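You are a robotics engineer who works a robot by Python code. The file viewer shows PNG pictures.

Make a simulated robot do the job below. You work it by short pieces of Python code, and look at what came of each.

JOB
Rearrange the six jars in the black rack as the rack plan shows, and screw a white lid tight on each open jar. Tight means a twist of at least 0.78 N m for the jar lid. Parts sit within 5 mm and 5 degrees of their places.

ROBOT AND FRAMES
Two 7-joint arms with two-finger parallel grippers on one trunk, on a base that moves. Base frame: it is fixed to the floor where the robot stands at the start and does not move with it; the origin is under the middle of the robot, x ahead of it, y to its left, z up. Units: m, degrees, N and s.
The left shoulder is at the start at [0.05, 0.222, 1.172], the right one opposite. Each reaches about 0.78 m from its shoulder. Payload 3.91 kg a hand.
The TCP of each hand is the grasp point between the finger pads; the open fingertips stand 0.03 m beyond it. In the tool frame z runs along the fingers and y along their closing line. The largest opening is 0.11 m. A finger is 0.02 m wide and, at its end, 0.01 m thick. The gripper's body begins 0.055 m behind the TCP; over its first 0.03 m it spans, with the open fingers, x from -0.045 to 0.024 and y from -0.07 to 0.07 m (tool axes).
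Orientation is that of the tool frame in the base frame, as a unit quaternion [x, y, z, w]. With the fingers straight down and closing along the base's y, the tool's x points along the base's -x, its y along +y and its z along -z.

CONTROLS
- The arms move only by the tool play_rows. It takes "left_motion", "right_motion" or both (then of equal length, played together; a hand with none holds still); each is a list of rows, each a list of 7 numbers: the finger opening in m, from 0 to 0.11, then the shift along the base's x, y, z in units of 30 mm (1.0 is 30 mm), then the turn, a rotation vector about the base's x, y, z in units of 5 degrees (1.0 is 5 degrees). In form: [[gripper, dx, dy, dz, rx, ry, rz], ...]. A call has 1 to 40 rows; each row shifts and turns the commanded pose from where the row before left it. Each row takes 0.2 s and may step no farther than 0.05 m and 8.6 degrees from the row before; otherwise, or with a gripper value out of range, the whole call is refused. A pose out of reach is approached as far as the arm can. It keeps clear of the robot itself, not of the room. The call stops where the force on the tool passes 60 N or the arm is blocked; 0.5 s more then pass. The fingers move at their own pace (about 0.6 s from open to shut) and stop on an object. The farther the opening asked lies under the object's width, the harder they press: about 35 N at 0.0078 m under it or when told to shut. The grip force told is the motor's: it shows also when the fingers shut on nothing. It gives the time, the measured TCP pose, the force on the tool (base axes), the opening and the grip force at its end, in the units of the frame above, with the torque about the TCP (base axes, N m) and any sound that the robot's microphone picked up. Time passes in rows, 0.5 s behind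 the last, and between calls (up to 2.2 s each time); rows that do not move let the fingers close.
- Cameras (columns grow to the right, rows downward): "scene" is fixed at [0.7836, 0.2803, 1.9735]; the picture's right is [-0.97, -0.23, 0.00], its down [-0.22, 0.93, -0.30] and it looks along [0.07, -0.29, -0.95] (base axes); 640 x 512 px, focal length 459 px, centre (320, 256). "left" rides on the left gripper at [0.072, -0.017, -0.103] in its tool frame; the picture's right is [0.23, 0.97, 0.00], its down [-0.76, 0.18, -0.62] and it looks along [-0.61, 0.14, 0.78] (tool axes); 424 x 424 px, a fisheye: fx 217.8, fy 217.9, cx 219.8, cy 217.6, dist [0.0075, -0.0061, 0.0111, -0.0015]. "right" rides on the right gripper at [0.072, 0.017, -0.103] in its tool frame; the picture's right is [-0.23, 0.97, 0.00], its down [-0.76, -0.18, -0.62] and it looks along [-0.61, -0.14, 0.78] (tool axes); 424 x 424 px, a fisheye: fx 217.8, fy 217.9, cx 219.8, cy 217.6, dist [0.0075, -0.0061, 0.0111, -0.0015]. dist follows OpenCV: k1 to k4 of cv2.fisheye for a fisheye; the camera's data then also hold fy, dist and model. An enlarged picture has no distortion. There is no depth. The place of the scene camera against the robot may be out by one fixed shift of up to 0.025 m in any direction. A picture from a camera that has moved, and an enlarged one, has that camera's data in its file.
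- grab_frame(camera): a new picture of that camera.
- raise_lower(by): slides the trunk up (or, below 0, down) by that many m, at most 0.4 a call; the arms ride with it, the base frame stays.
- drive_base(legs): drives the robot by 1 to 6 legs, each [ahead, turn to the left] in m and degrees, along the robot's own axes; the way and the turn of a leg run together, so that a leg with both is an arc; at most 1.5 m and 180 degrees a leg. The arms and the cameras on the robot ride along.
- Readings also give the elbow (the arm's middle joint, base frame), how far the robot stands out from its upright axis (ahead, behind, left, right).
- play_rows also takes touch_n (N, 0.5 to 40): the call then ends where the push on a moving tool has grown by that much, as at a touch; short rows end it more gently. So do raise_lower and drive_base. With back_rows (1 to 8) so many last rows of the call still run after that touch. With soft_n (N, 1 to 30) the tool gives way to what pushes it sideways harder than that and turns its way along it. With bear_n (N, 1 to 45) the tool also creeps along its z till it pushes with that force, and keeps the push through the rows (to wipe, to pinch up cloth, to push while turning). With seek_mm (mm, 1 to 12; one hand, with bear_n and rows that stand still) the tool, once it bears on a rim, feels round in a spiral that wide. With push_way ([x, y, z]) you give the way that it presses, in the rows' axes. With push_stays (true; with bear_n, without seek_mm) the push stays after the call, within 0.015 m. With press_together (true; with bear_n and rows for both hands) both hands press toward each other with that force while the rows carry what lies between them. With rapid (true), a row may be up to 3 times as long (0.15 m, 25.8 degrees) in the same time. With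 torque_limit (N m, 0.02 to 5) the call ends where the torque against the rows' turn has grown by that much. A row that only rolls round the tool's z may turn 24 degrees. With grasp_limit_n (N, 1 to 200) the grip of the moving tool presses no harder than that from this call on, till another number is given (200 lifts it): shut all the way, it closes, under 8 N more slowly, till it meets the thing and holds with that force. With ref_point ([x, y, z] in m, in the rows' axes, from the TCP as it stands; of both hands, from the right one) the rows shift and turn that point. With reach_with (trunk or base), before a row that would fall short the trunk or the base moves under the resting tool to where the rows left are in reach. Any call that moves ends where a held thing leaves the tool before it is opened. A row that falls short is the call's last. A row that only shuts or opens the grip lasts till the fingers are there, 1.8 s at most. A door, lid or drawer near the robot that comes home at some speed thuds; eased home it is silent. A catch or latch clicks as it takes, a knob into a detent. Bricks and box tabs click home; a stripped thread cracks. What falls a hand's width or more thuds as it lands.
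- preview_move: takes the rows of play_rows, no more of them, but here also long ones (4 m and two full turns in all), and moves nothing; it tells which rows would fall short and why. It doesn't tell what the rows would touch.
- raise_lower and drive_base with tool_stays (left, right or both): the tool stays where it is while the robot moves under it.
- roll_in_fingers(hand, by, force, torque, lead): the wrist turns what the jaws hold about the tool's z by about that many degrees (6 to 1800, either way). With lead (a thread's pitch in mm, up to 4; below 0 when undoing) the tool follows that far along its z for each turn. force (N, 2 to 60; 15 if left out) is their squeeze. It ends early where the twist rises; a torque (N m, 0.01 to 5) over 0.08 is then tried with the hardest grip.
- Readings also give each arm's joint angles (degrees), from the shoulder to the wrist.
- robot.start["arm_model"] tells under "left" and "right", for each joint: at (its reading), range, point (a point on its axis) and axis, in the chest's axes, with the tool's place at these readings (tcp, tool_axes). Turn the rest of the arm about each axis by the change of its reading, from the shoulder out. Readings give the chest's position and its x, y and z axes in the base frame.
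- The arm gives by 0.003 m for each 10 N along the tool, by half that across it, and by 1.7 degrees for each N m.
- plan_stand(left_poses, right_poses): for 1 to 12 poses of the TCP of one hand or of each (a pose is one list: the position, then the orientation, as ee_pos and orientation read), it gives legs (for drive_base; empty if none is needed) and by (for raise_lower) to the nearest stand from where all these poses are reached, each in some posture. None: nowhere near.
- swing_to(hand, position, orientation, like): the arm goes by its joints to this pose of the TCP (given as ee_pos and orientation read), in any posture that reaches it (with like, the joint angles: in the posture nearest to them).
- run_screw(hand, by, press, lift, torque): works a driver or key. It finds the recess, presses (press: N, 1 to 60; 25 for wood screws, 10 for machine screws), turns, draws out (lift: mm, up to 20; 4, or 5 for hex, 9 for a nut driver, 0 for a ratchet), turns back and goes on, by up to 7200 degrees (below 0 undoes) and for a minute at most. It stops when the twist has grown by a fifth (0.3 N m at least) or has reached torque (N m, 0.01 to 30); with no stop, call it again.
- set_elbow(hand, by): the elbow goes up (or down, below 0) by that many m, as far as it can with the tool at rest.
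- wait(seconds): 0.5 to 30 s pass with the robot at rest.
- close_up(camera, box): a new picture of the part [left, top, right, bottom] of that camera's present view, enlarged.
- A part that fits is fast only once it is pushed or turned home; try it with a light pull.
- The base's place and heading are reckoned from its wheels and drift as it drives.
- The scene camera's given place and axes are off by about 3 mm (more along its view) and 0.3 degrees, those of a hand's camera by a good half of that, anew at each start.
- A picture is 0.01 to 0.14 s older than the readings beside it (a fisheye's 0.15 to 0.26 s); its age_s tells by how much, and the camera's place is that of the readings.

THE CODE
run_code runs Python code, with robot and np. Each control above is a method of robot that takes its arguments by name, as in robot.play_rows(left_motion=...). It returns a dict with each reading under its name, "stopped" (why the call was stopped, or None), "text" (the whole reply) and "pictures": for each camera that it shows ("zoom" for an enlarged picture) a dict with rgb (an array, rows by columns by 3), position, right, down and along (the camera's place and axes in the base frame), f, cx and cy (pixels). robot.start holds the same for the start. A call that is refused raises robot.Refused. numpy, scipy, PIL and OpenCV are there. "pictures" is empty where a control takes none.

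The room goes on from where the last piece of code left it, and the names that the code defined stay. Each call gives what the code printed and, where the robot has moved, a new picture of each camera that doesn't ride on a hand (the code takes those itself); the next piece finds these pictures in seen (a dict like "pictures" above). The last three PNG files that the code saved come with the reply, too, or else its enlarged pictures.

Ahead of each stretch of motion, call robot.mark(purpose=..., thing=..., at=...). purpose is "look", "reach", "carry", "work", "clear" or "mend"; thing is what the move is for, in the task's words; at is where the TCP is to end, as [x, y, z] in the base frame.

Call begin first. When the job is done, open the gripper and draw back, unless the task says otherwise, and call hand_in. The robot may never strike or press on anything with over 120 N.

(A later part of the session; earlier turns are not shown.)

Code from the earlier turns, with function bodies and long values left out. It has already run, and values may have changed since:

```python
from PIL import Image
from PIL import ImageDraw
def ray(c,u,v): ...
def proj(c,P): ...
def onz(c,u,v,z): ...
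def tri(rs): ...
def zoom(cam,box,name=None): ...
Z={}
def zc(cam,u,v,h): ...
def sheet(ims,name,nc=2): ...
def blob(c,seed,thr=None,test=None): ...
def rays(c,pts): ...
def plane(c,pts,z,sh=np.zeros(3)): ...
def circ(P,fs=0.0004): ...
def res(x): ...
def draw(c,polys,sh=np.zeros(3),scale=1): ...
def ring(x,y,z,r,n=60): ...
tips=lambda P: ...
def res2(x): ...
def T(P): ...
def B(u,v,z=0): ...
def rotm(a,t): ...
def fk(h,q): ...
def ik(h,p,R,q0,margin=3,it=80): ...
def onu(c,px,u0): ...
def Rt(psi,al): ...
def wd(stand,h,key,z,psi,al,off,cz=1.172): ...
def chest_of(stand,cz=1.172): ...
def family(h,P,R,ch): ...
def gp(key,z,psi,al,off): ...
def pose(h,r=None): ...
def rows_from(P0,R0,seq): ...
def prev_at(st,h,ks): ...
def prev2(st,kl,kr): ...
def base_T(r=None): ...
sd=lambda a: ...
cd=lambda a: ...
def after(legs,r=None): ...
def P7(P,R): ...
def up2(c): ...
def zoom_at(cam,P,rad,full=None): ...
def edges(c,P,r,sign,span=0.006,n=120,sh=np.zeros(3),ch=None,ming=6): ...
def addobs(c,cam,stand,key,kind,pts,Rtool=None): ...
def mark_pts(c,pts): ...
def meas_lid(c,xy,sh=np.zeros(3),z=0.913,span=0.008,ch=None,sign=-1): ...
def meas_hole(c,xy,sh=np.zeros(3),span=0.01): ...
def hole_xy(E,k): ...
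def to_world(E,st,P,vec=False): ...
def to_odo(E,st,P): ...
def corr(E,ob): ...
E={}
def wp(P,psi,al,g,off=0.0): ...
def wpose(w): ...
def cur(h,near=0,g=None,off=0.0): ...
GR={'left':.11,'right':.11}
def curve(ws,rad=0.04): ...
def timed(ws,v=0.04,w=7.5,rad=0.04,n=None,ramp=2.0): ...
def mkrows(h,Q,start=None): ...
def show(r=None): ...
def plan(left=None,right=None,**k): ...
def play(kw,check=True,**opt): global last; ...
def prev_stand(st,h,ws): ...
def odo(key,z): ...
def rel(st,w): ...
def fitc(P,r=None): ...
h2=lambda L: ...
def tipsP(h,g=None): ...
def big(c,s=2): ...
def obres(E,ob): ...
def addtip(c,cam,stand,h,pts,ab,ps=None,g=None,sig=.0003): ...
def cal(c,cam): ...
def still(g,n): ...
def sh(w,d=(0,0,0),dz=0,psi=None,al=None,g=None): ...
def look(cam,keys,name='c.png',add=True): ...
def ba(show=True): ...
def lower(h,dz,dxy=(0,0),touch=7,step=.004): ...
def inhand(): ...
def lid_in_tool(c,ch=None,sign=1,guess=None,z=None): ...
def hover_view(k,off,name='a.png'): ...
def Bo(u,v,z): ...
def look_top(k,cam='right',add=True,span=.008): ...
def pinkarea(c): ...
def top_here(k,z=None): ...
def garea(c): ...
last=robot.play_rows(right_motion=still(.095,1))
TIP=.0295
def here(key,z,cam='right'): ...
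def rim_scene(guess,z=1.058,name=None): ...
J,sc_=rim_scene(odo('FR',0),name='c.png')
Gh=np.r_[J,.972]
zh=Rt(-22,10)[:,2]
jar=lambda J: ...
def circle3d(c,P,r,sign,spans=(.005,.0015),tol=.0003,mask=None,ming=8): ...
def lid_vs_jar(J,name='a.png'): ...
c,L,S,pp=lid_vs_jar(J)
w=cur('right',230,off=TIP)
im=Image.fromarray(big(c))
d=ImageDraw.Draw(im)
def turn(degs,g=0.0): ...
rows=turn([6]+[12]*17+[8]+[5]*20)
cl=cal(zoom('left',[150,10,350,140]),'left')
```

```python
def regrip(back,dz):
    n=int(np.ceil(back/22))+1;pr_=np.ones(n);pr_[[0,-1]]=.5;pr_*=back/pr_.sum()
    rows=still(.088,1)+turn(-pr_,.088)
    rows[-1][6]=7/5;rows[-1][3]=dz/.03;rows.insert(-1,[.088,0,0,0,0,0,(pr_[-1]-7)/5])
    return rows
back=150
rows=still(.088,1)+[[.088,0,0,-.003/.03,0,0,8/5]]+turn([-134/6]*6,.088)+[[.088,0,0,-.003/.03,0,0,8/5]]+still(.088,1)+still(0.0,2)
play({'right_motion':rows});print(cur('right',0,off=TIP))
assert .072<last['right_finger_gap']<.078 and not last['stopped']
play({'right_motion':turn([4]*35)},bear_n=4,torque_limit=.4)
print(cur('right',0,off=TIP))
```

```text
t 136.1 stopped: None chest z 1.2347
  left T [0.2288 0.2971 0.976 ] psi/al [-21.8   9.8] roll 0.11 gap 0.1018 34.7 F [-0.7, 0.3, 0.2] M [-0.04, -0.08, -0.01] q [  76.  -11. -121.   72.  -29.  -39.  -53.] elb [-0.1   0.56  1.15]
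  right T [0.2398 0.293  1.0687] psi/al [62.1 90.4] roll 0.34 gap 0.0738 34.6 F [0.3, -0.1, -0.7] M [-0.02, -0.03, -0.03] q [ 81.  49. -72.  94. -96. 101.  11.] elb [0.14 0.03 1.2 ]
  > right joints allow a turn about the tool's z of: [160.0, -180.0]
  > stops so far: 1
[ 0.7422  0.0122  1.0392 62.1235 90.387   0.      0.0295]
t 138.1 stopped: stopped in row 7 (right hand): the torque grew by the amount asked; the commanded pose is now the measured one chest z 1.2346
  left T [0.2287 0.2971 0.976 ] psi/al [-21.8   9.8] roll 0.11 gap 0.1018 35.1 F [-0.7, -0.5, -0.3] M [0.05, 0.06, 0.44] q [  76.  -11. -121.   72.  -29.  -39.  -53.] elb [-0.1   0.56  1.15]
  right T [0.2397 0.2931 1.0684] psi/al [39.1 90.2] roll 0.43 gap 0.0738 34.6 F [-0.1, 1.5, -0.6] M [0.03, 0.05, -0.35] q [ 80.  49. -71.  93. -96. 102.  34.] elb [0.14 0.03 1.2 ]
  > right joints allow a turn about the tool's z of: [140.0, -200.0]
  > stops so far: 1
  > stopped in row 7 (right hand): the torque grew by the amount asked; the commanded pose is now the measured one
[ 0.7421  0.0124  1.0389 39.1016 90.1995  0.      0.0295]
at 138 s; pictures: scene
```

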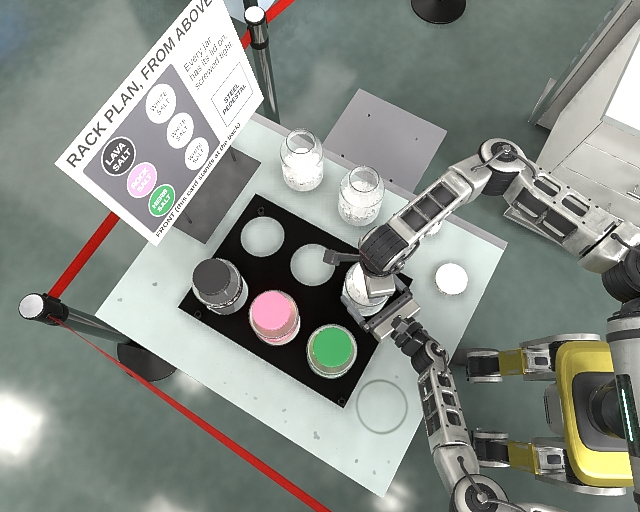

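```python
b0=zoom('left',[150,10,350,240]);r0=inhand()
play({'right_motion':turn([1]*6)+still(0,3)},torque_limit=1.45)
print(cur('right',0,off=TIP))
```

```text
t 139.9 stopped: None chest z 1.2347
  left T [0.2284 0.2972 0.976 ] psi/al [-23.4   9.7] roll 0.21 gap 0.1018 35.3 F [0.1, 1.0, 0.0] M [-0.04, 0.01, -0.64] q [  76.  -11. -120.   72.  -31.  -38.  -52.] elb [-0.09  0.57  1.16]
  right T [0.2393 0.293  1.0684] psi/al [34.8 90.3] roll 0.3 gap 0.0738 35.2 F [1.0, -0.8, 0.0] M [0.0, -0.03, 0.68] q [ 80.  49. -71.  94. -96. 102.  38.] elb [0.14 0.03 1.2 ]
  > right joints allow a turn about the tool's z of: [130.0, -210.0]
  > stops so far: 1
[ 0.7416  0.0124  1.0389 34.8064 90.2792  0.      0.0295]
at 140 s; pictures: scene, 389_zoom.png, 390_zoom.png
```

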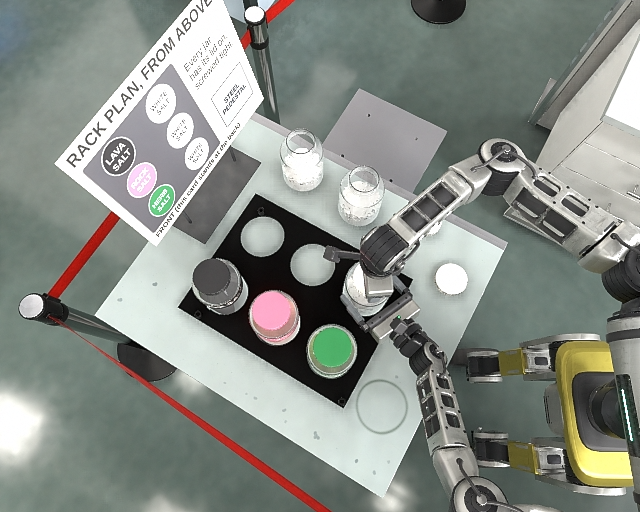

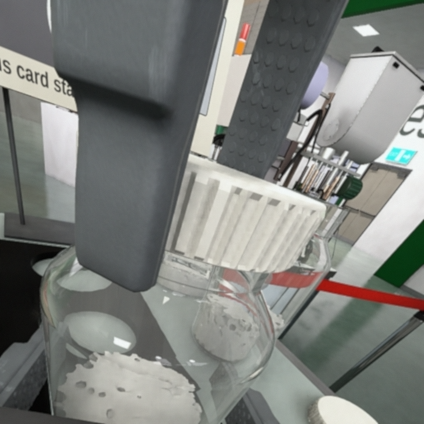

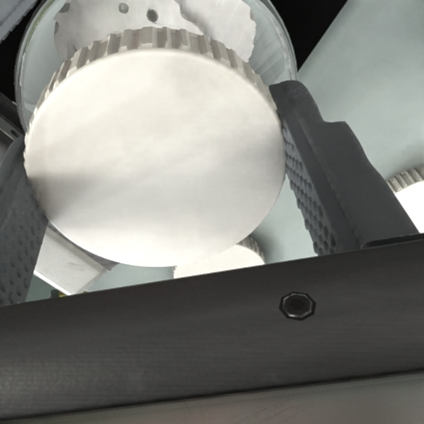

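```python
play({'right_motion':turn([1]*3)+still(0,3)})
print(cur('right',0,off=TIP))
b1=zoom('left',[150,10,350,240]);r1=inhand()
sheet([b0['rgb'],b1['rgb'],r0['rgb'],r1['rgb']],'a.png')
```

```text
t 141.2 stopped: None chest z 1.2347
  left T [0.2284 0.2971 0.976 ] psi/al [-23.8   9.8] roll 0.2 gap 0.1018 35.3 F [0.8, 1.0, -0.8] M [-0.01, -0.03, -0.7] q [  76.  -11. -120.   72.  -32.  -37.  -52.] elb [-0.09  0.57  1.16]
  right T [0.2402 0.292  1.0685] psi/al [32.3 90.3] roll 0.42 gap 0.0738 35.1 F [0.3, -1.4, 0.3] M [0.02, 0.0, 0.79] q [ 80.  49. -71.  94. -96. 102.  41.] elb [0.14 0.03 1.2 ]
  > right joints allow a turn about the tool's z of: [130.0, -210.0]
  > stops so far: 1
[ 0.7422  0.0112  1.039  32.2616 90.2874  0.      0.0295]
at 141 s; pictures: scene, a.png
```

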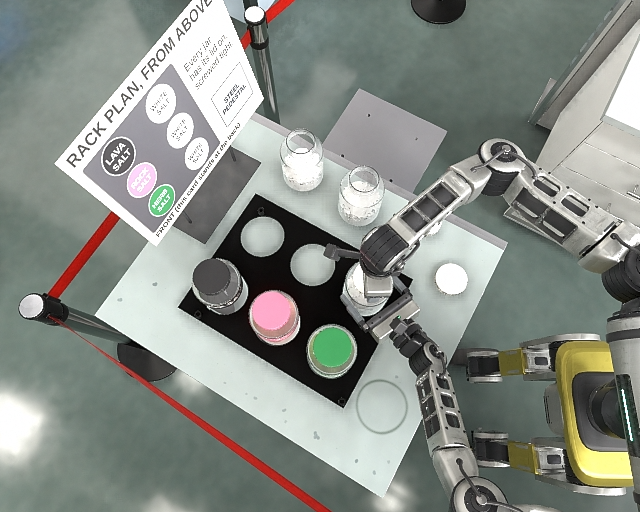

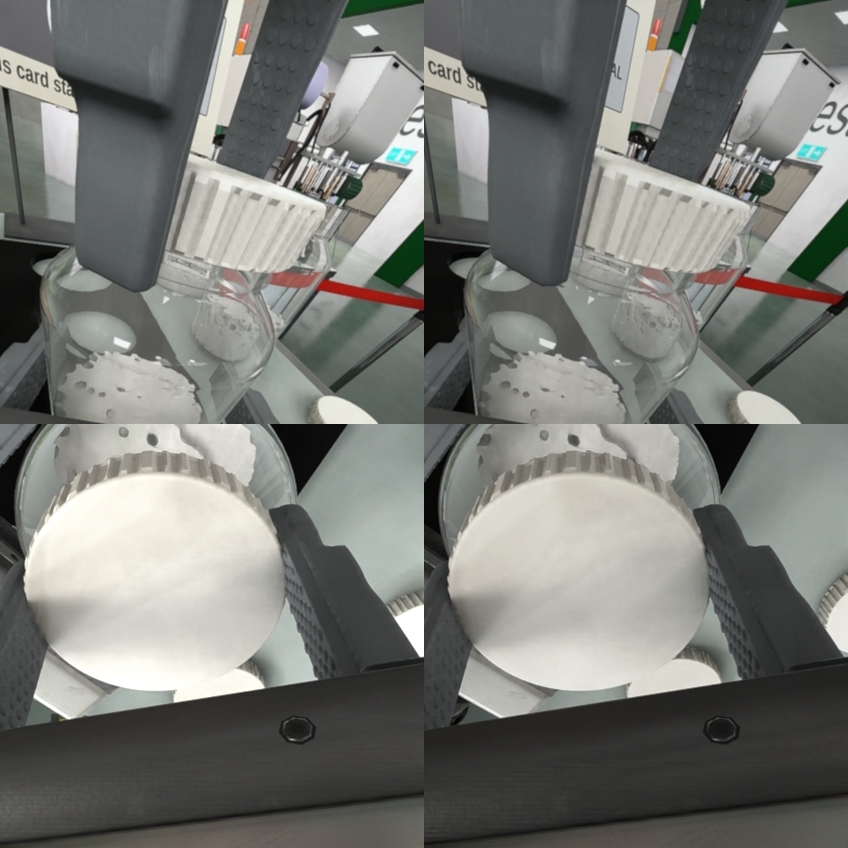

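```python
play({'right_motion':turn([1.5]*6)+still(0,3)})
print(cur('right',0,off=TIP))
b2=zoom('left',[150,10,350,240]);r2=inhand()
sheet([b1['rgb'],b2['rgb'],r1['rgb'],r2['rgb']],'a.png')
```

```text
t 143.1 stopped: None chest z 1.2347
  left T [0.2282 0.2973 0.976 ] psi/al [-24.4   9.7] roll 0.22 gap 0.1018 34.8 F [1.2, 1.7, 0.1] M [-0.12, 0.0, -1.13] q [  76.  -10. -120.   71.  -33.  -36.  -51.] elb [-0.1   0.57  1.15]
  right T [0.2401 0.2921 1.0684] psi/al [23.7 90.3] roll 0.56 gap 0.0738 35.1 F [-2.5, -2.0, 0.2] M [0.02, -0.04, 1.13] q [ 80.  49. -71.  93. -96. 102.  49.] elb [0.14 0.03 1.2 ]
  > right joints allow a turn about the tool's z of: [120.0, -220.0]
  > stops so far: 1
[ 0.7421  0.0112  1.0389 23.739  90.2616  0.      0.0295]
at 143 s; pictures: scene, a.png
```

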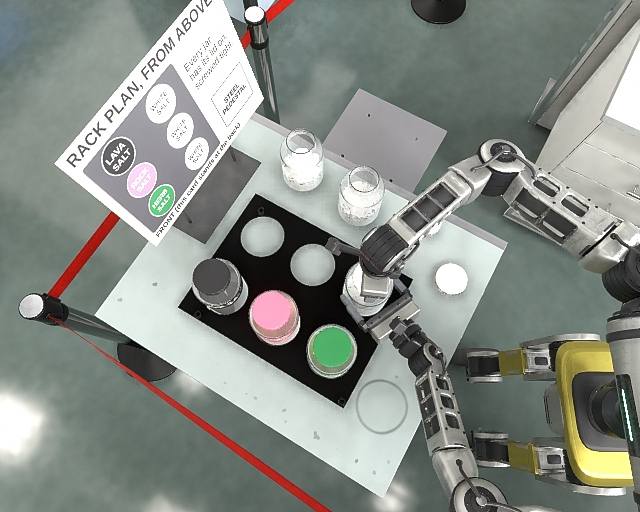

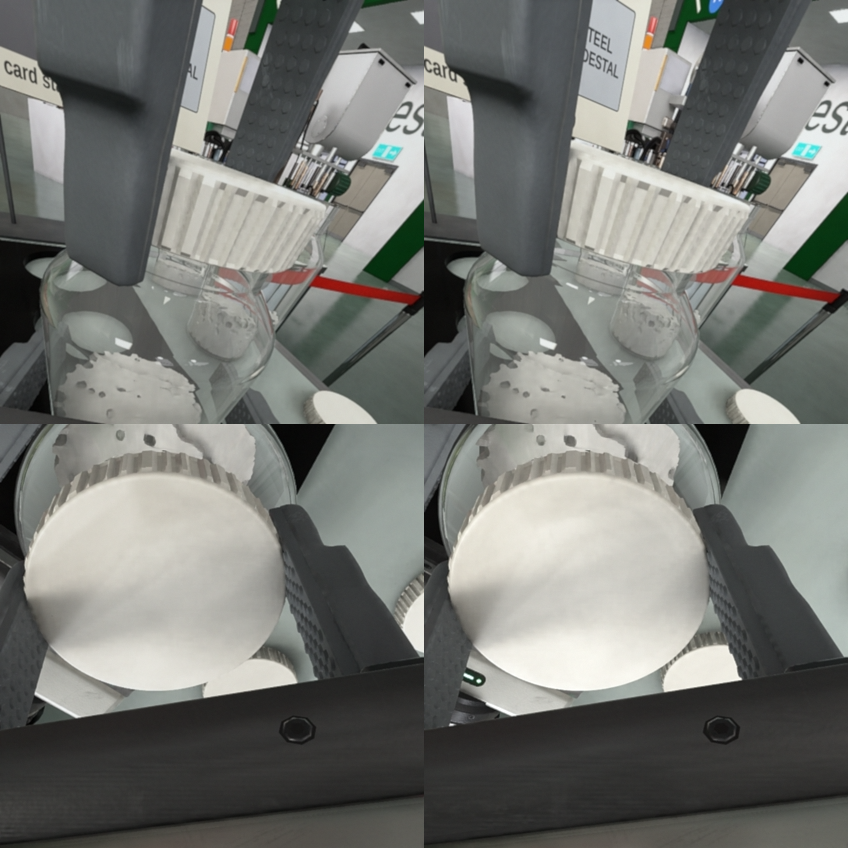

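```python
robot.mark(purpose='clear',thing='white salt jar',at=(Gh-.122*zh).round(3).tolist())
last=robot.play_rows(left_motion=still(.11,1),right_motion=still(.09,1));GR.update(left=.11,right=.09)
G=np.r_[J,1.0555]
robot.mark(purpose='reach',thing='closed white salt jar',at=wpose(wp(G,20,40,0,.013))[1].round(3).tolist())
wlf=cur('left',-22,off=.012);wr=cur('right',20,off=.013)
kw=plan(left=[wlf,sh(wlf,-.11*zh)],right=[wr,wp(np.r_[wr[:2],1.0555],20,40,.09,.013)],v=.025,w=7)
kw['right_motion']+=still(.09,1)+still(0.0,2);kw['left_motion']+=still(.11,3)
play(kw)
wg=cur('right',20,off=.013);print((wg[:3]-G)*1000)
a0=inhand();Image.fromarray(draw(cal(a0,'right'),[ring(*wg[:2],E['ztop'][0],.0377),tipsP('right')],scale=2)).save('a.png')
c=zoom_at('left',np.r_[J,1.04],.07);Image.fromarray(big(c)).save('b.png')
```

```text
t 147.0 stopped: None chest z 1.2322
  left T [0.1295 0.3383 0.9948] psi/al [-22.4   9.9] roll 0.21 gap 0.1098 0.0 F [-1.5, -0.1, 0.1] M [-0.01, -0.04, -0.01] q [  82.    4. -124.  103.  -28.  -54.  -59.] elb [-0.12  0.64  1.18]
  right T [0.23   0.2888 1.0654] psi/al [20.4 39.9] roll -0.39 gap 0.074 35.0 F [0.0, 0.1, 0.2] M [0.02, 0.0, 0.04] q [  66.   65.  -74.  131. -150.   80.   79.] elb [ 0.1  -0.05  1.18]
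  > left joints allow a turn about the tool's z of: [140.0, -240.0]
  > right joints allow a turn about the tool's z of: [120.0, -280.0]
  > stops so far: 1
[-1.6564 -0.9383  1.5554]
at 147 s; pictures: scene, a.png, b.png
```

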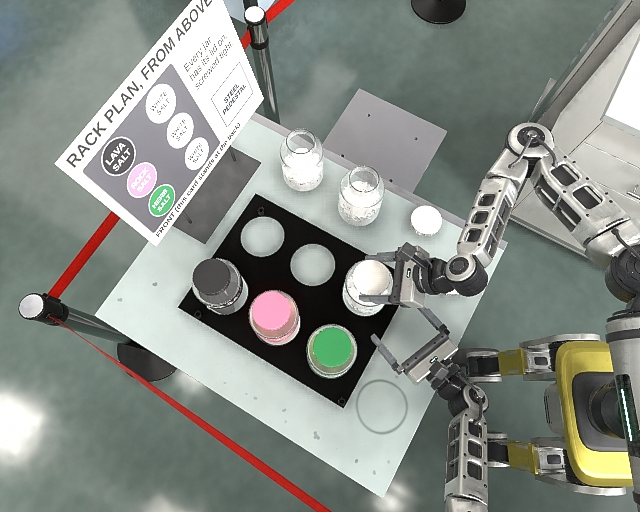

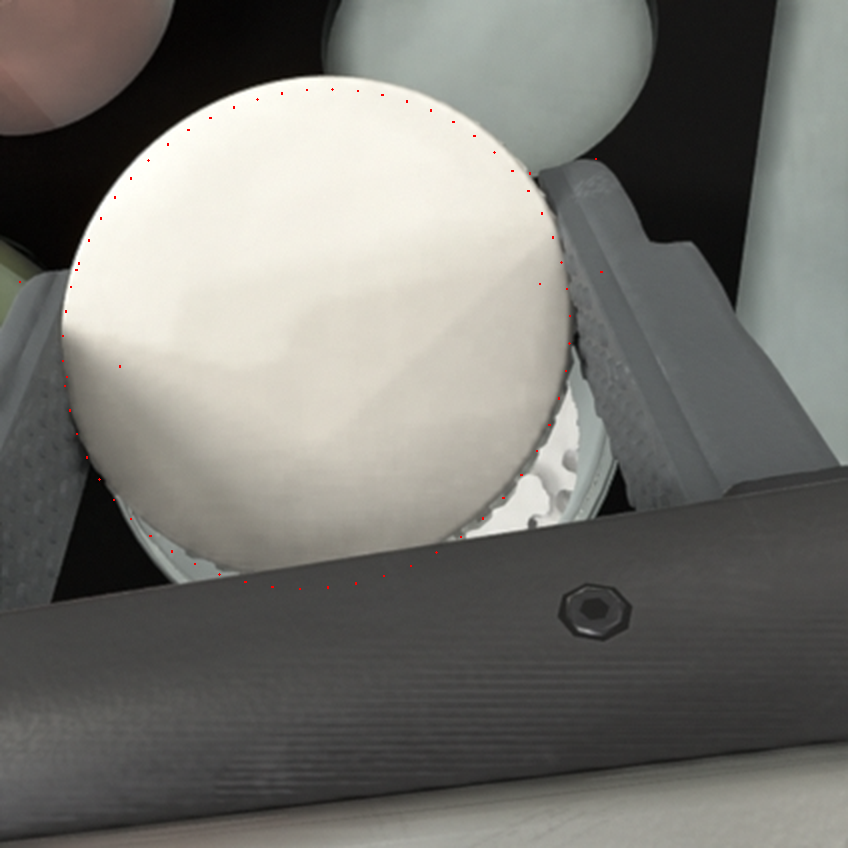

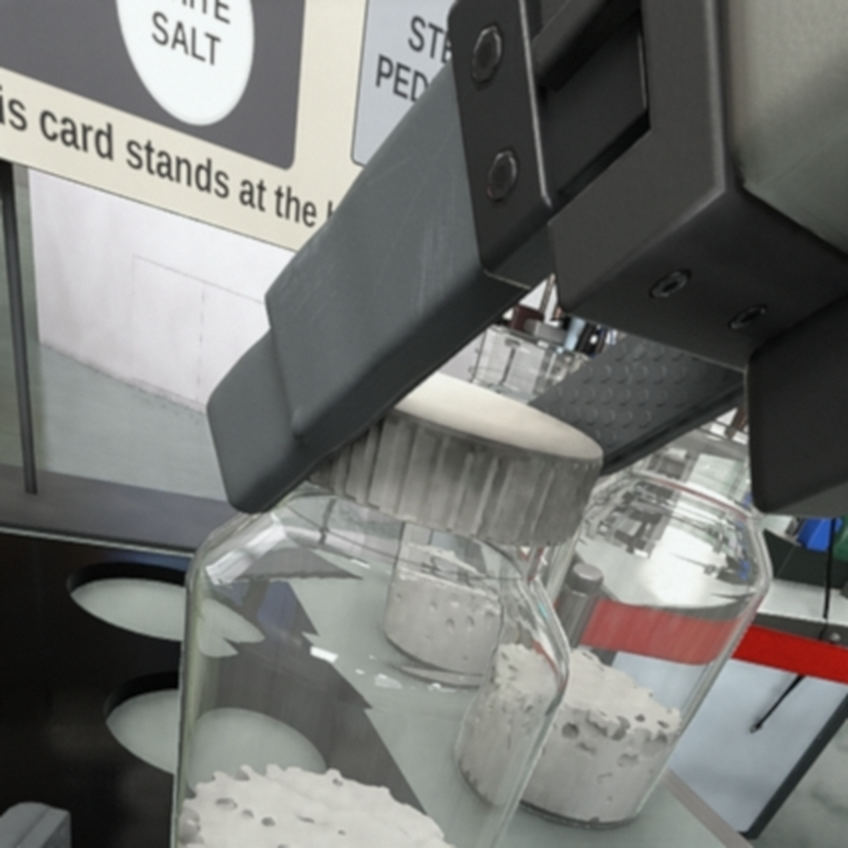

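```python
d=odo('BR',0)-np.r_[J,0]
robot.mark(purpose='carry',thing='closed white salt jar to the back right hole',at=(pose('right')[0]+d).round(3).tolist())
play(plan(right=[wg,sh(wg,dz=.034)],v=.009))
if not last['stopped'] and last['right_wrist_force'][2]<-6:
    w=cur('right',20,off=.013);Gd=sh(wg,d,psi=15)
    play(plan(right=[w,sh(Gd,dz=w[2]-wg[2]),sh(Gd,dz=.019)],v=.028,ramp=4,rad=.012))
    hover_view('BR',.013)
```

```text
t 149.0 stopped: None chest z 1.2348
  left T [0.1301 0.3383 0.9946] psi/al [-22.3   9.9] roll 0.28 gap 0.1098 0.0 F [0.1, 0.3, -0.7] M [0.06, -0.02, -0.02] q [  82.    4. -124.  103.  -29.  -54.  -59.] elb [-0.12  0.64  1.18]
  right T [0.2312 0.2887 1.0975] psi/al [20.2 39.9] roll -0.23 gap 0.074 35.9 F [0.2, 0.4, -8.1] M [0.02, 0.09, -0.01] q [  71.   65.  -73.  132. -144.   82.   76.] elb [ 0.1  -0.05  1.19]
  > right joints allow a turn about the tool's z of: [130.0, -270.0]
  > stops so far: 1
t 153.1 stopped: None chest z 1.2345
  left T [0.1296 0.3388 0.9941] psi/al [-22.3   9.9] roll 0.28 gap 0.1098 0.0 F [0.2, 0.2, -0.9] M [0.02, -0.02, 0.0] q [  82.    4. -124.  103.  -29.  -54.  -59.] elb [-0.12  0.64  1.18]
  right T [0.5151 0.2907 1.0854] psi/al [14.8 39.8] roll 0.01 gap 0.074 35.3 F [0.8, 0.2, -8.6] M [0.0, 0.1, 0.0] q [  79.   39.  -72.   53. -131.   50.   36.] elb [0.15 0.08 1.19]
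  > right joints allow a turn about the tool's z of: [160.0, -220.0]
  > stops so far: 1
lift 0.020015989327147432 grasp point - hole [-3.5039 -1.5001]
at 153 s; pictures: scene, a.png
```

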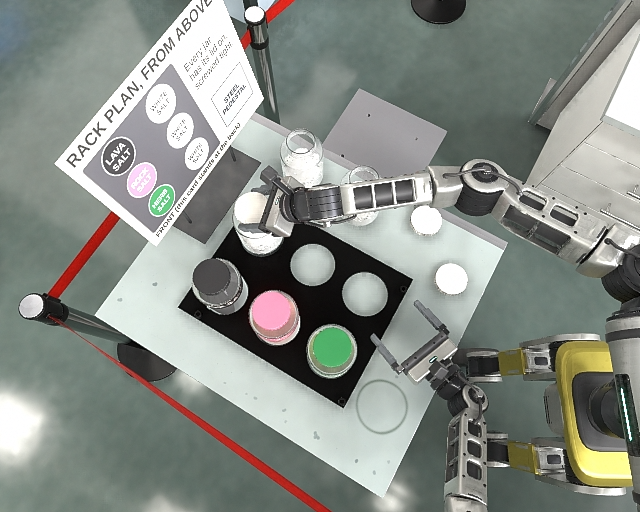

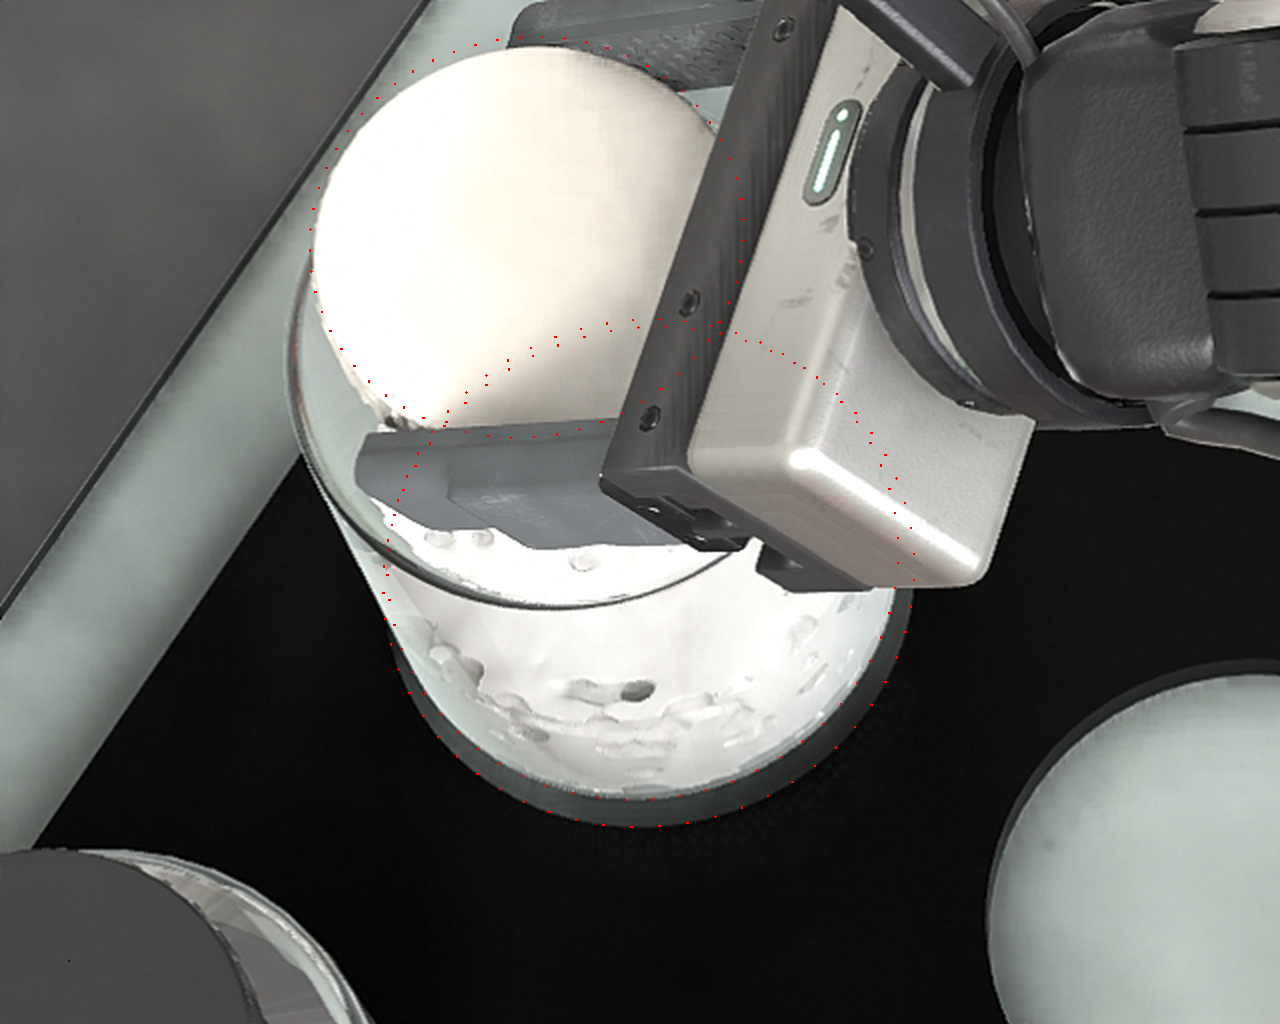

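```python
lower('right',.0245,(0.0002,0),touch=10)
hgt=cur('right',15,off=.013)[2]-wg[2];print('height',hgt)
hover_view('BR',.013)
if hgt<.003:
    robot.mark(purpose='clear',thing='closed white salt jar',at=(pose('right')[0]+[0,0,.04]).round(3).tolist())
    last=robot.play_rows(right_motion=still(.095,1));GR['right']=.095
    G=odo('wC',1.040)
    robot.mark(purpose='reach',thing='second open white salt jar',at=(G+[0,0,TIP]).round(3).tolist())
    w=cur('right',15,off=TIP);z0=Rt(15,40)[:,2]
    play(plan(right=[w,sh(w,-.03*z0,dz=.04),wp(G+[0,0,.06],65,88,.092,TIP),wp(G+[0,0,.035],70,90,.092,TIP)],v=.04,w=8,rad=.025))
    c=zoom_at('right',odo('wC',1.04),.07);Z['r']=c
    Image.fromarray(draw(cal(c,'right'),jar(G[:2])[:2]+[tipsP('right')],scale=2)).save('b.png')
```

```text
t 154.7 stopped: None chest z 1.2334
  left T [0.1291 0.3386 0.9946] psi/al [-22.4   9.8] roll 0.15 gap 0.1098 0.1 F [0.2, 0.1, 0.0] M [0.03, -0.03, -0.01] q [  82.    4. -124.  103.  -29.  -54.  -59.] elb [-0.12  0.64  1.18]
  right T [0.516  0.2918 1.065 ] psi/al [14.8 39.6] roll -0.1 gap 0.074 34.7 F [0.1, -0.8, -2.3] M [0.07, 0.13, -0.05] q [  77.   39.  -72.   52. -132.   48.   37.] elb [0.15 0.08 1.18]
  > right joints allow a turn about the tool's z of: [150.0, -220.0]
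  > stops so far: 1
height -0.0003396957745747109
lift -0.0003396957745747109 grasp point - hole [-2.2662 -0.6774]
t 159.8 stopped: None chest z 1.2333
  left T [0.1287 0.3386 0.9955] psi/al [-22.5   9.8] roll 0.26 gap 0.1098 0.0 F [0.0, 0.7, 0.0] M [0.0, -0.01, 0.0] q [  82.    4. -124.  103.  -29.  -54.  -59.] elb [-0.12  0.64  1.18]
  right T [0.3638 0.1059 1.1024] psi/al [70.  90.1] roll -0.05 gap 0.0922 0.1 F [0.3, 0.1, 0.5] M [-0.02, -0.03, 0.0] q [ 86.  61. -72.  65. -98. 103. -37.] elb [ 0.12 -0.03  1.23]
  > right joints allow a turn about the tool's z of: [210.0, -130.0]
  > stops so far: 1
at 160 s; pictures: scene, a.png, b.png
```

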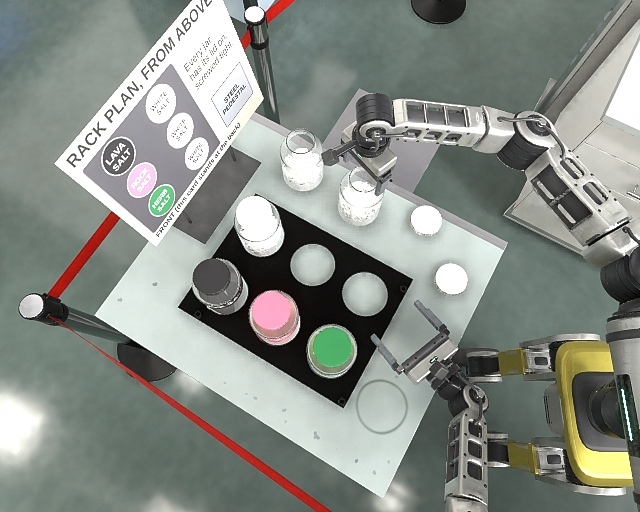

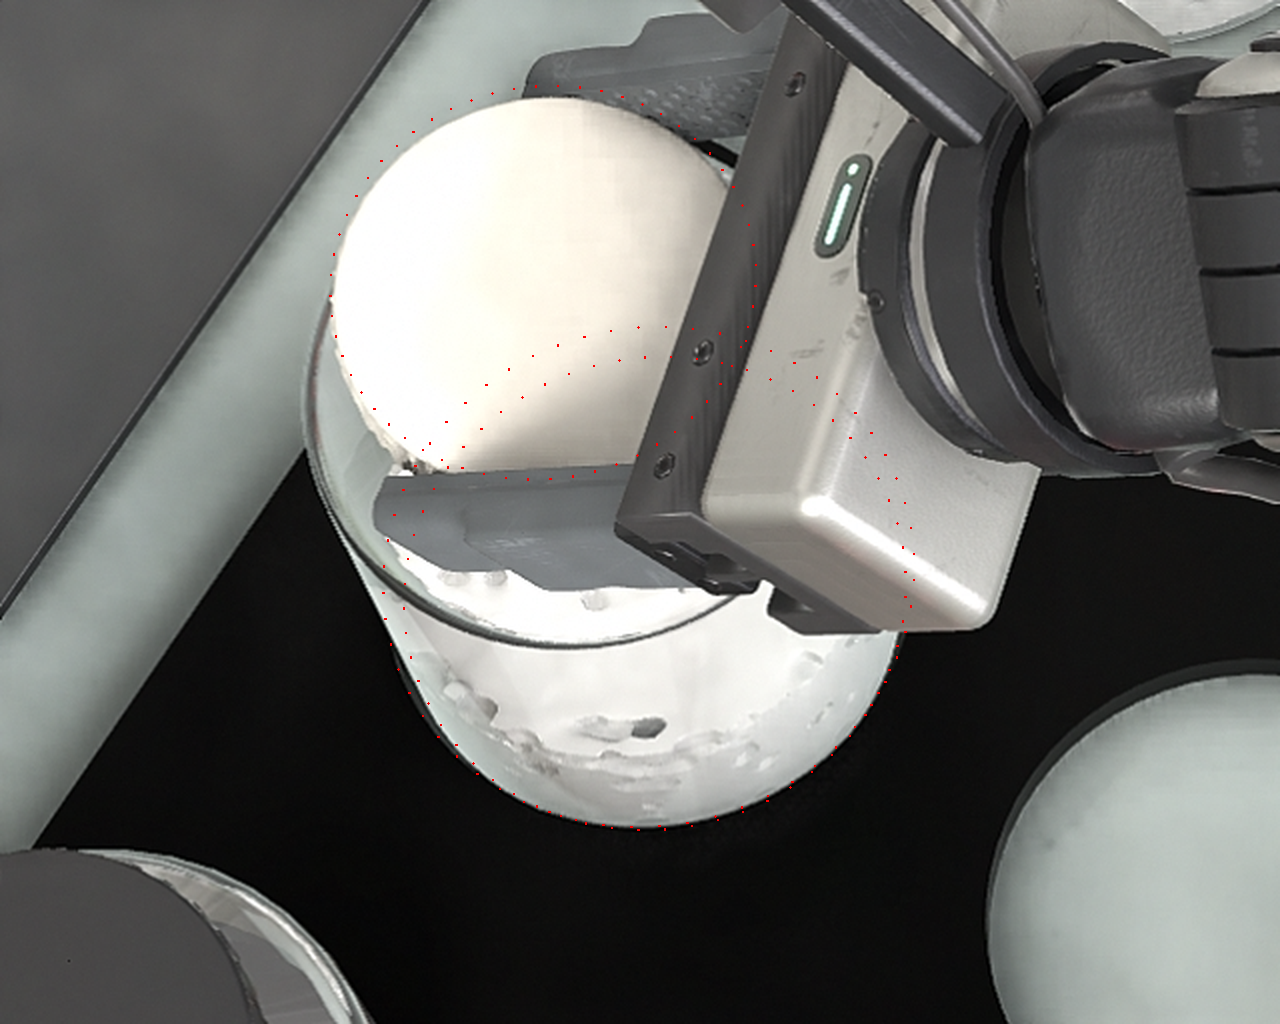

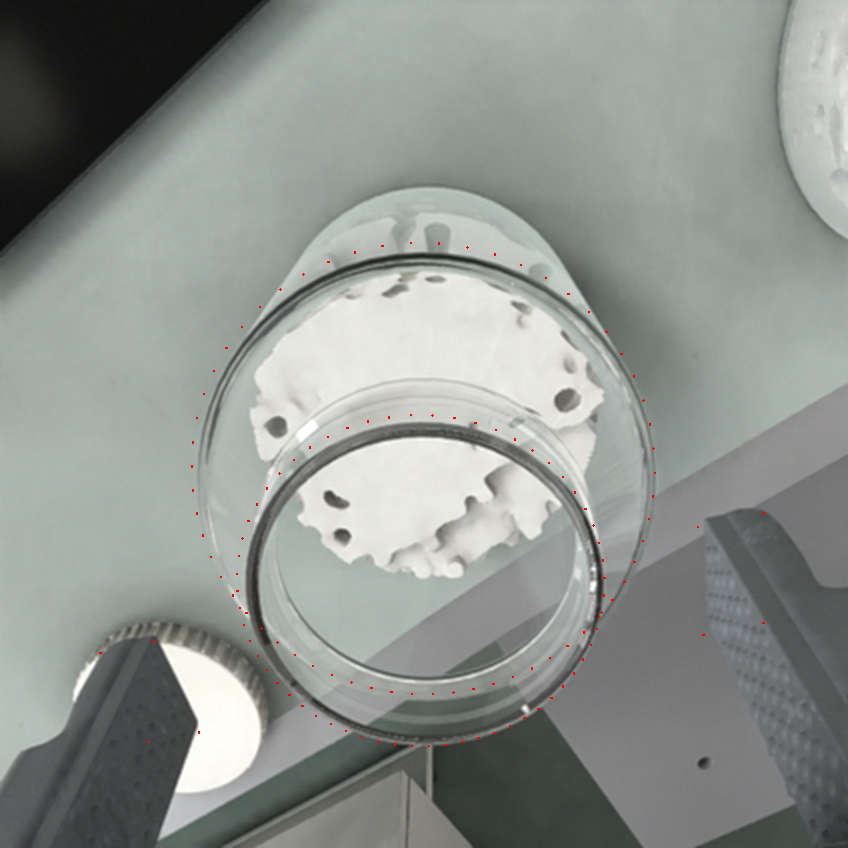

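```python
x,e=fitc(plane(cal(Z['r'],'right'),h2([(246,585),(425,422),(604,590),(425,746),(300,465),(550,468),(300,700),(550,700)]),1.058));print(x,e,G)
G=np.r_[x[:2],1.0405]
kw=plan(right=[cur('right',70,off=TIP),wp(G,70,90,.084,TIP)],v=.018)
kw['right_motion']+=still(.084,1)+still(0.0,2)
play(kw)
wg=cur('right',70,off=TIP);print((wg[:3]-G)*1000)
assert .064<last['right_finger_gap']<.069
d=odo('FR',0)-np.r_[G[:2],0]
robot.mark(purpose='carry',thing='second open white salt jar to the front right hole',at=(pose('right')[0]+d).round(3).tolist())
play(plan(right=[wg,sh(wg,dz=.04)],v=.01))
if not last['stopped'] and last['right_wrist_force'][2]<-5:
    w=cur('right',70,off=TIP);Gd=wp(odo('FR',wg[2]),130,90,0,TIP)
    play(plan(right=[w,sh(Gd,dz=w[2]-wg[2]),sh(Gd,dz=.019)],v=.028,ramp=4,rad=.012))
    def hover_open(k):
        w=cur('right',130,off=wg[6]);lift=w[2]-wg[2];P=odo(k,0)[:2]
        R_=[ring(*P,E['zp'][1],.0541),ring(*P,E['zp'][0]+lift+.001,.051),ring(*P,1.013+lift,.0513)]
        c=zoom_at('scene',np.r_[hole_xy(E,k),.96],.1);Z['s']=c;Image.fromarray(draw(cal(c,'scene'),R_,scale=2)).save('a.png')
        c=zoom_at('left',odo(k,.92),.075);c2=zoom_at('right',odo(k,.95),.08)
        sheet([draw(cal(c,'left'),R_,scale=2),draw(cal(c2,'right'),R_,scale=2)],'b.png');print('lift',lift,(w[:2]-P)*1000)
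    hover_open('FR')
```

```text
[ 0.8038 -0.2032  0.0331] 0.12346371693969076 [ 0.8037 -0.2024  1.04  ]
t 161.5 stopped: None chest z 1.2333
  left T [0.1286 0.3386 0.9956] psi/al [-22.4   9.7] roll 0.24 gap 0.1098 0.1 F [-0.2, 0.5, 0.4] M [-0.03, 0.0, 0.03] q [  82.    4. -124.  103.  -29.  -54.  -59.] elb [-0.12  0.64  1.18]
  right T [0.3621 0.1059 1.0694] psi/al [70.  90.2] roll 0.05 gap 0.07 35.1 F [-0.7, -0.2, -0.4] M [0.04, 0.03, -0.03] q [ 82.  62. -72.  67. -98.  99. -36.] elb [ 0.12 -0.04  1.22]
  > right joints allow a turn about the tool's z of: [210.0, -130.0]
  > stops so far: 1
[-0.1464  0.7412 -0.5999]
Traceback (most recent call last):
  File "code73", line 8, in <module>
    assert .064<last['right_finger_gap']<.069
           ^^^^^^^^^^^^^^^^^^^^^^^^^^^^^^^^^^
AssertionError
at 162 s; pictures: scene
```

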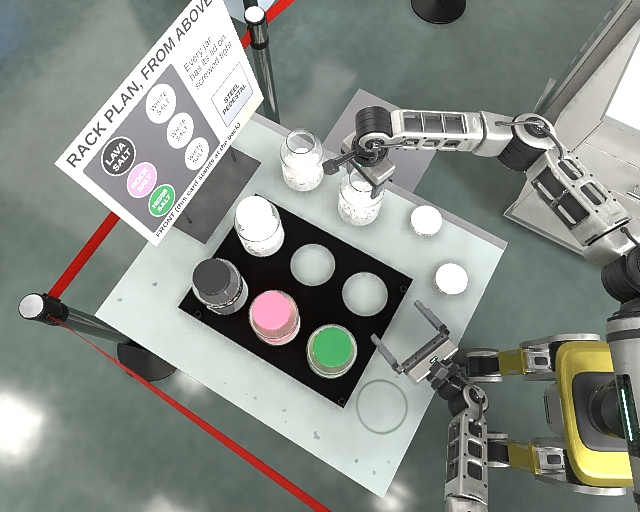

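```python
c=zoom_at('left',odo('wC',1.04),.06);c2=inhand();c3=zoom_at('scene',np.r_[E['wC'],1.03],.07)
sheet([big(c),big(c2)],'a.png');Image.fromarray(big(c3)).save('b.png')
```

```text
at 162 s; pictures: a.png, b.png
```

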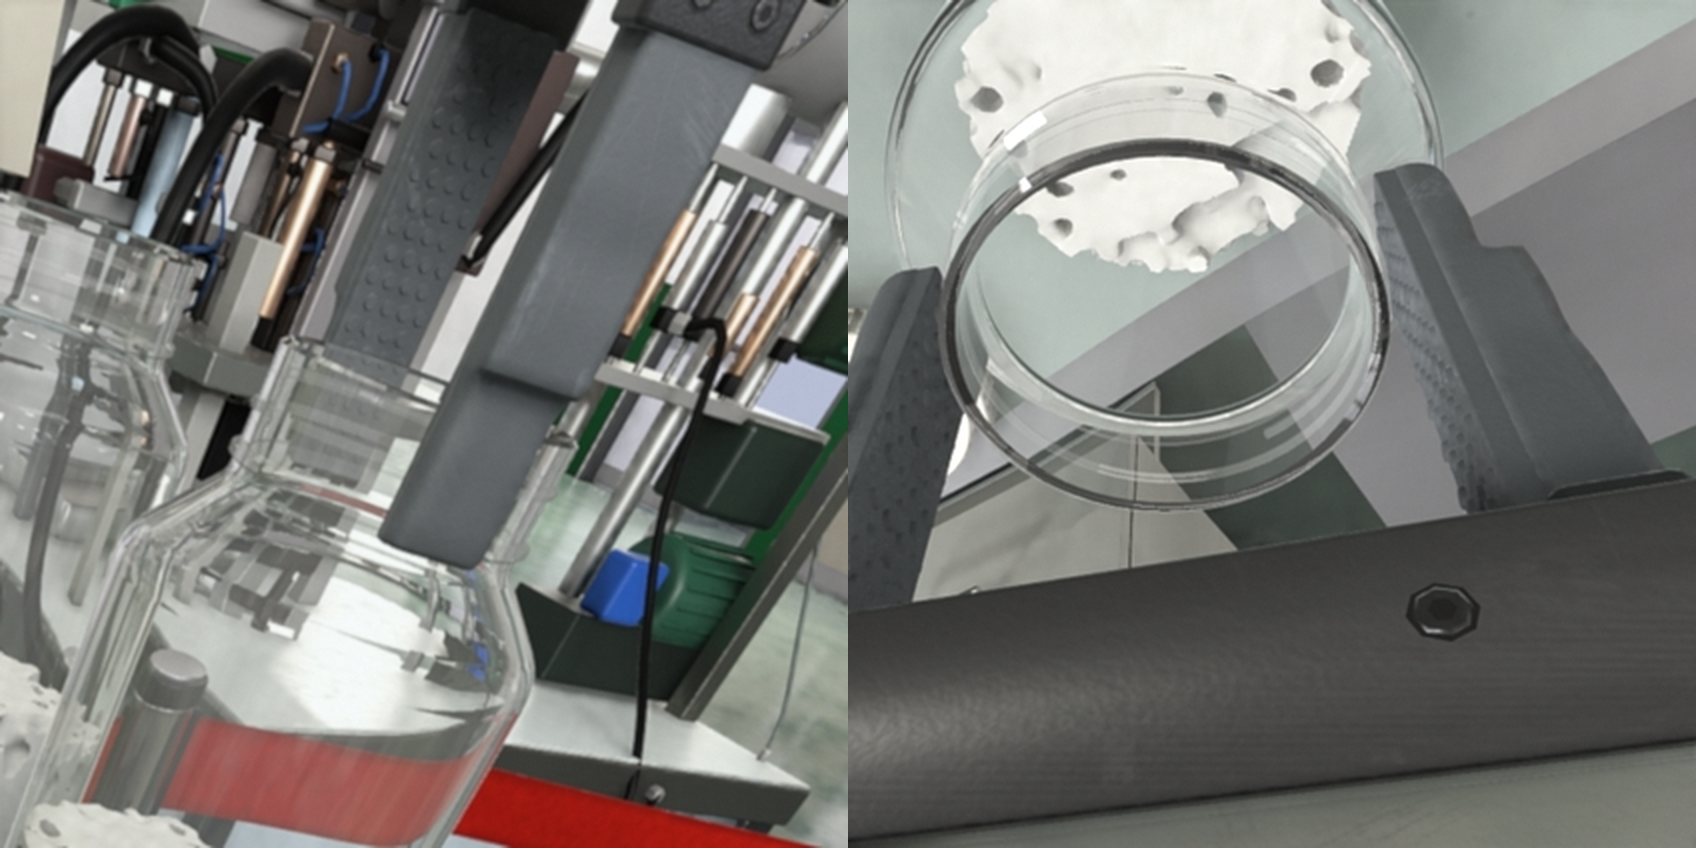

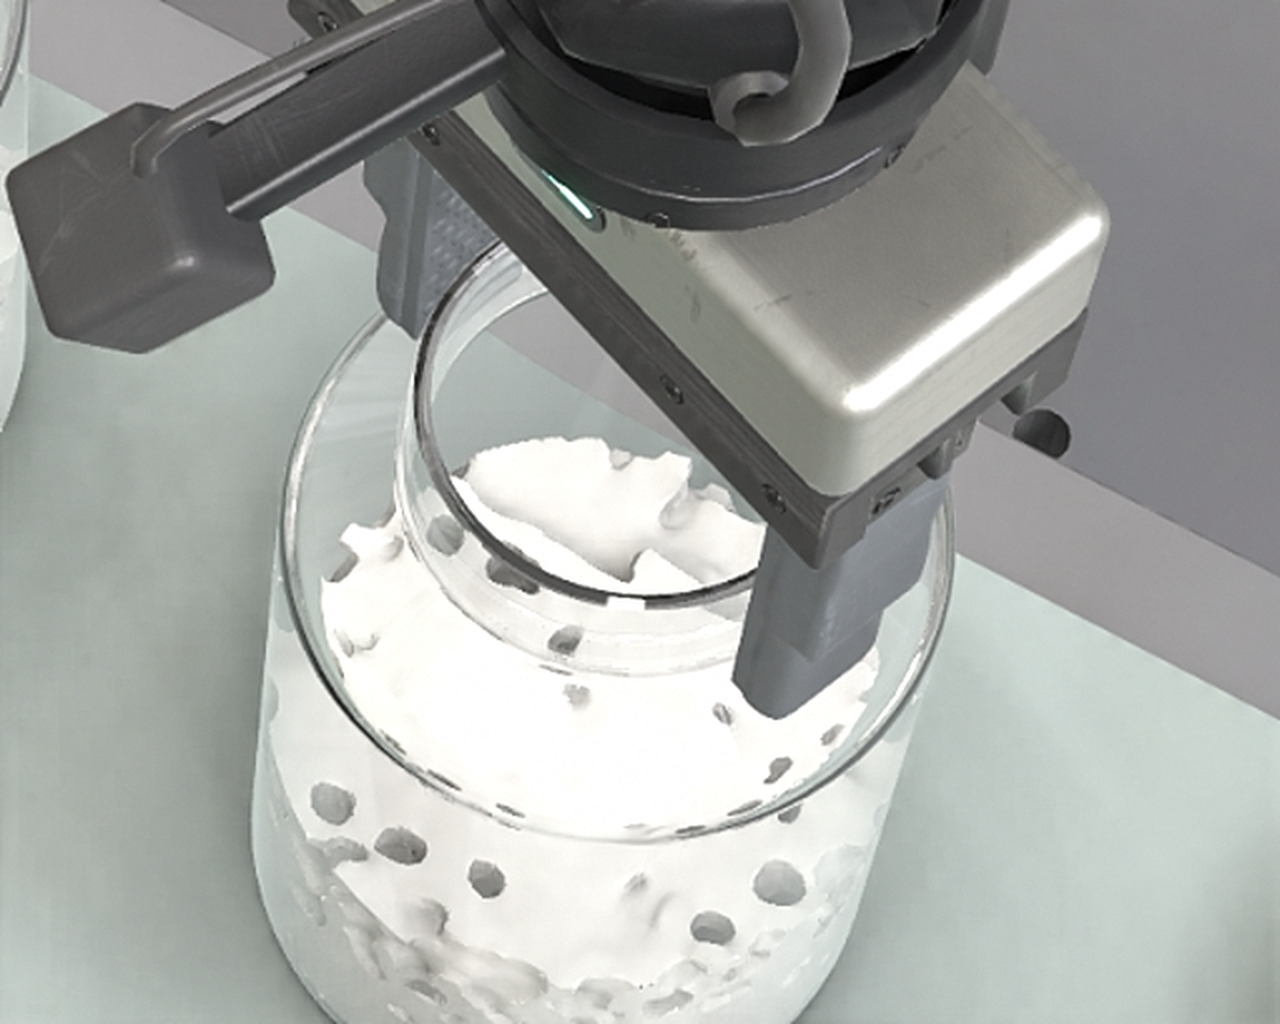

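```python
robot.mark(purpose='mend',thing='second open white salt jar',at=(pose('right')[0]+[0,0,.004]).round(3).tolist())
play({'right_motion':still(.08,1)+[[.08,0,0,.0042/.03,0,0,0]]+still(.08,1)+still(0.0,2)})
wg=cur('right',70,off=TIP);print(wg)
assert .064<last['right_finger_gap']<.069
d=odo('FR',0)-np.r_[G[:2],0]
robot.mark(purpose='carry',thing='second open white salt jar to the front right hole',at=(pose('right')[0]+d).round(3).tolist())
def hover_open(k):
    w=cur('right',130,off=wg[6]);lift=w[2]-wg[2];P=odo(k,0)[:2]
    R_=[ring(*P,E['zp'][1],.0541),ring(*P,E['zp'][0]+lift+.001,.051),ring(*P,1.013+lift,.0513)]
    c=zoom_at('scene',np.r_[hole_xy(E,k),.96],.1);Z['s']=c;Image.fromarray(draw(cal(c,'scene'),R_,scale=2)).save('a.png')
    c=zoom_at('left',odo(k,.92),.075);c2=zoom_at('right',odo(k,.95),.08)
    sheet([draw(cal(c,'left'),R_,scale=2),draw(cal(c2,'right'),R_,scale=2)],'b.png');print('lift',lift,(w[:2]-P)*1000)
play(plan(right=[wg,sh(wg,dz=.04)],v=.01))
if not last['stopped'] and last['right_wrist_force'][2]<-5:
    w=cur('right',70,off=TIP);Gd=wp(odo('FR',wg[2]),130,90,0,TIP)
    play(plan(right=[w,sh(Gd,dz=w[2]-wg[2]),sh(Gd,dz=.019)],v=.028,ramp=4,rad=.012))
    hover_open('FR')
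```

```text
t 163.2 stopped: None chest z 1.2333
  left T [0.1286 0.3386 0.9956] psi/al [-22.4   9.7] roll 0.24 gap 0.1098 0.1 F [-0.2, 0.6, -0.5] M [0.01, 0.02, 0.0] q [  82.    4. -124.  103.  -29.  -54.  -59.] elb [-0.12  0.64  1.18]
  right T [0.3634 0.1043 1.0745] psi/al [70.  90.2] roll 0.05 gap 0.067 34.8 F [-0.4, -0.1, 0.7] M [0.01, 0.08, 0.04] q [ 83.  62. -72.  67. -98. 100. -37.] elb [ 0.12 -0.04  1.22]
  > right joints allow a turn about the tool's z of: [210.0, -130.0]
  > stops so far: 1
[ 0.8045 -0.2044  1.045  70.0228 90.1535  0.      0.0295]
t 165.7 stopped: None chest z 1.2337
  left T [0.1289 0.3388 0.9952] psi/al [-22.2   9.9] roll 0.19 gap 0.1098 0.1 F [-0.6, -0.6, 0.8] M [-0.02, -0.02, -0.03] q [  82.    4. -124.  103.  -28.  -54.  -59.] elb [-0.12  0.64  1.18]
  right T [0.3626 0.1061 1.1138] psi/al [70.  90.2] roll 0.05 gap 0.0671 35.2 F [-0.1, 0.3, -8.6] M [0.01, 0.02, 0.01] q [ 88.  61. -71.  65. -99. 105. -37.] elb [ 0.12 -0.03  1.23]
  > right joints allow a turn about the tool's z of: [210.0, -130.0]
  > stops so far: 1
t 168.6 stopped: None chest z 1.2338
  left T [0.1287 0.3389 0.9952] psi/al [-22.3   9.9] roll 0.28 gap 0.1098 0.1 F [0.2, 0.5, 0.2] M [0.0, 0.01, 0.0] q [  82.    4. -124.  103.  -29.  -54.  -59.] elb [-0.12  0.64  1.18]
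  right T [0.2406 0.2922 1.0922] psi/al [129.8  89.6] roll -0.25 gap 0.0671 34.9 F [-0.6, -0.3, -9.0] M [0.02, 0.05, -0.01] q [ 84.  49. -73.  93. -93. 103. -57.] elb [0.14 0.03 1.22]
  > right joints allow a turn about the tool's z of: [230.0, -110.0]
  > stops so far: 1
lift 0.017700825849296553 [ 0.2981 -0.9243]
at 169 s; pictures: scene, a.png, b.png
```

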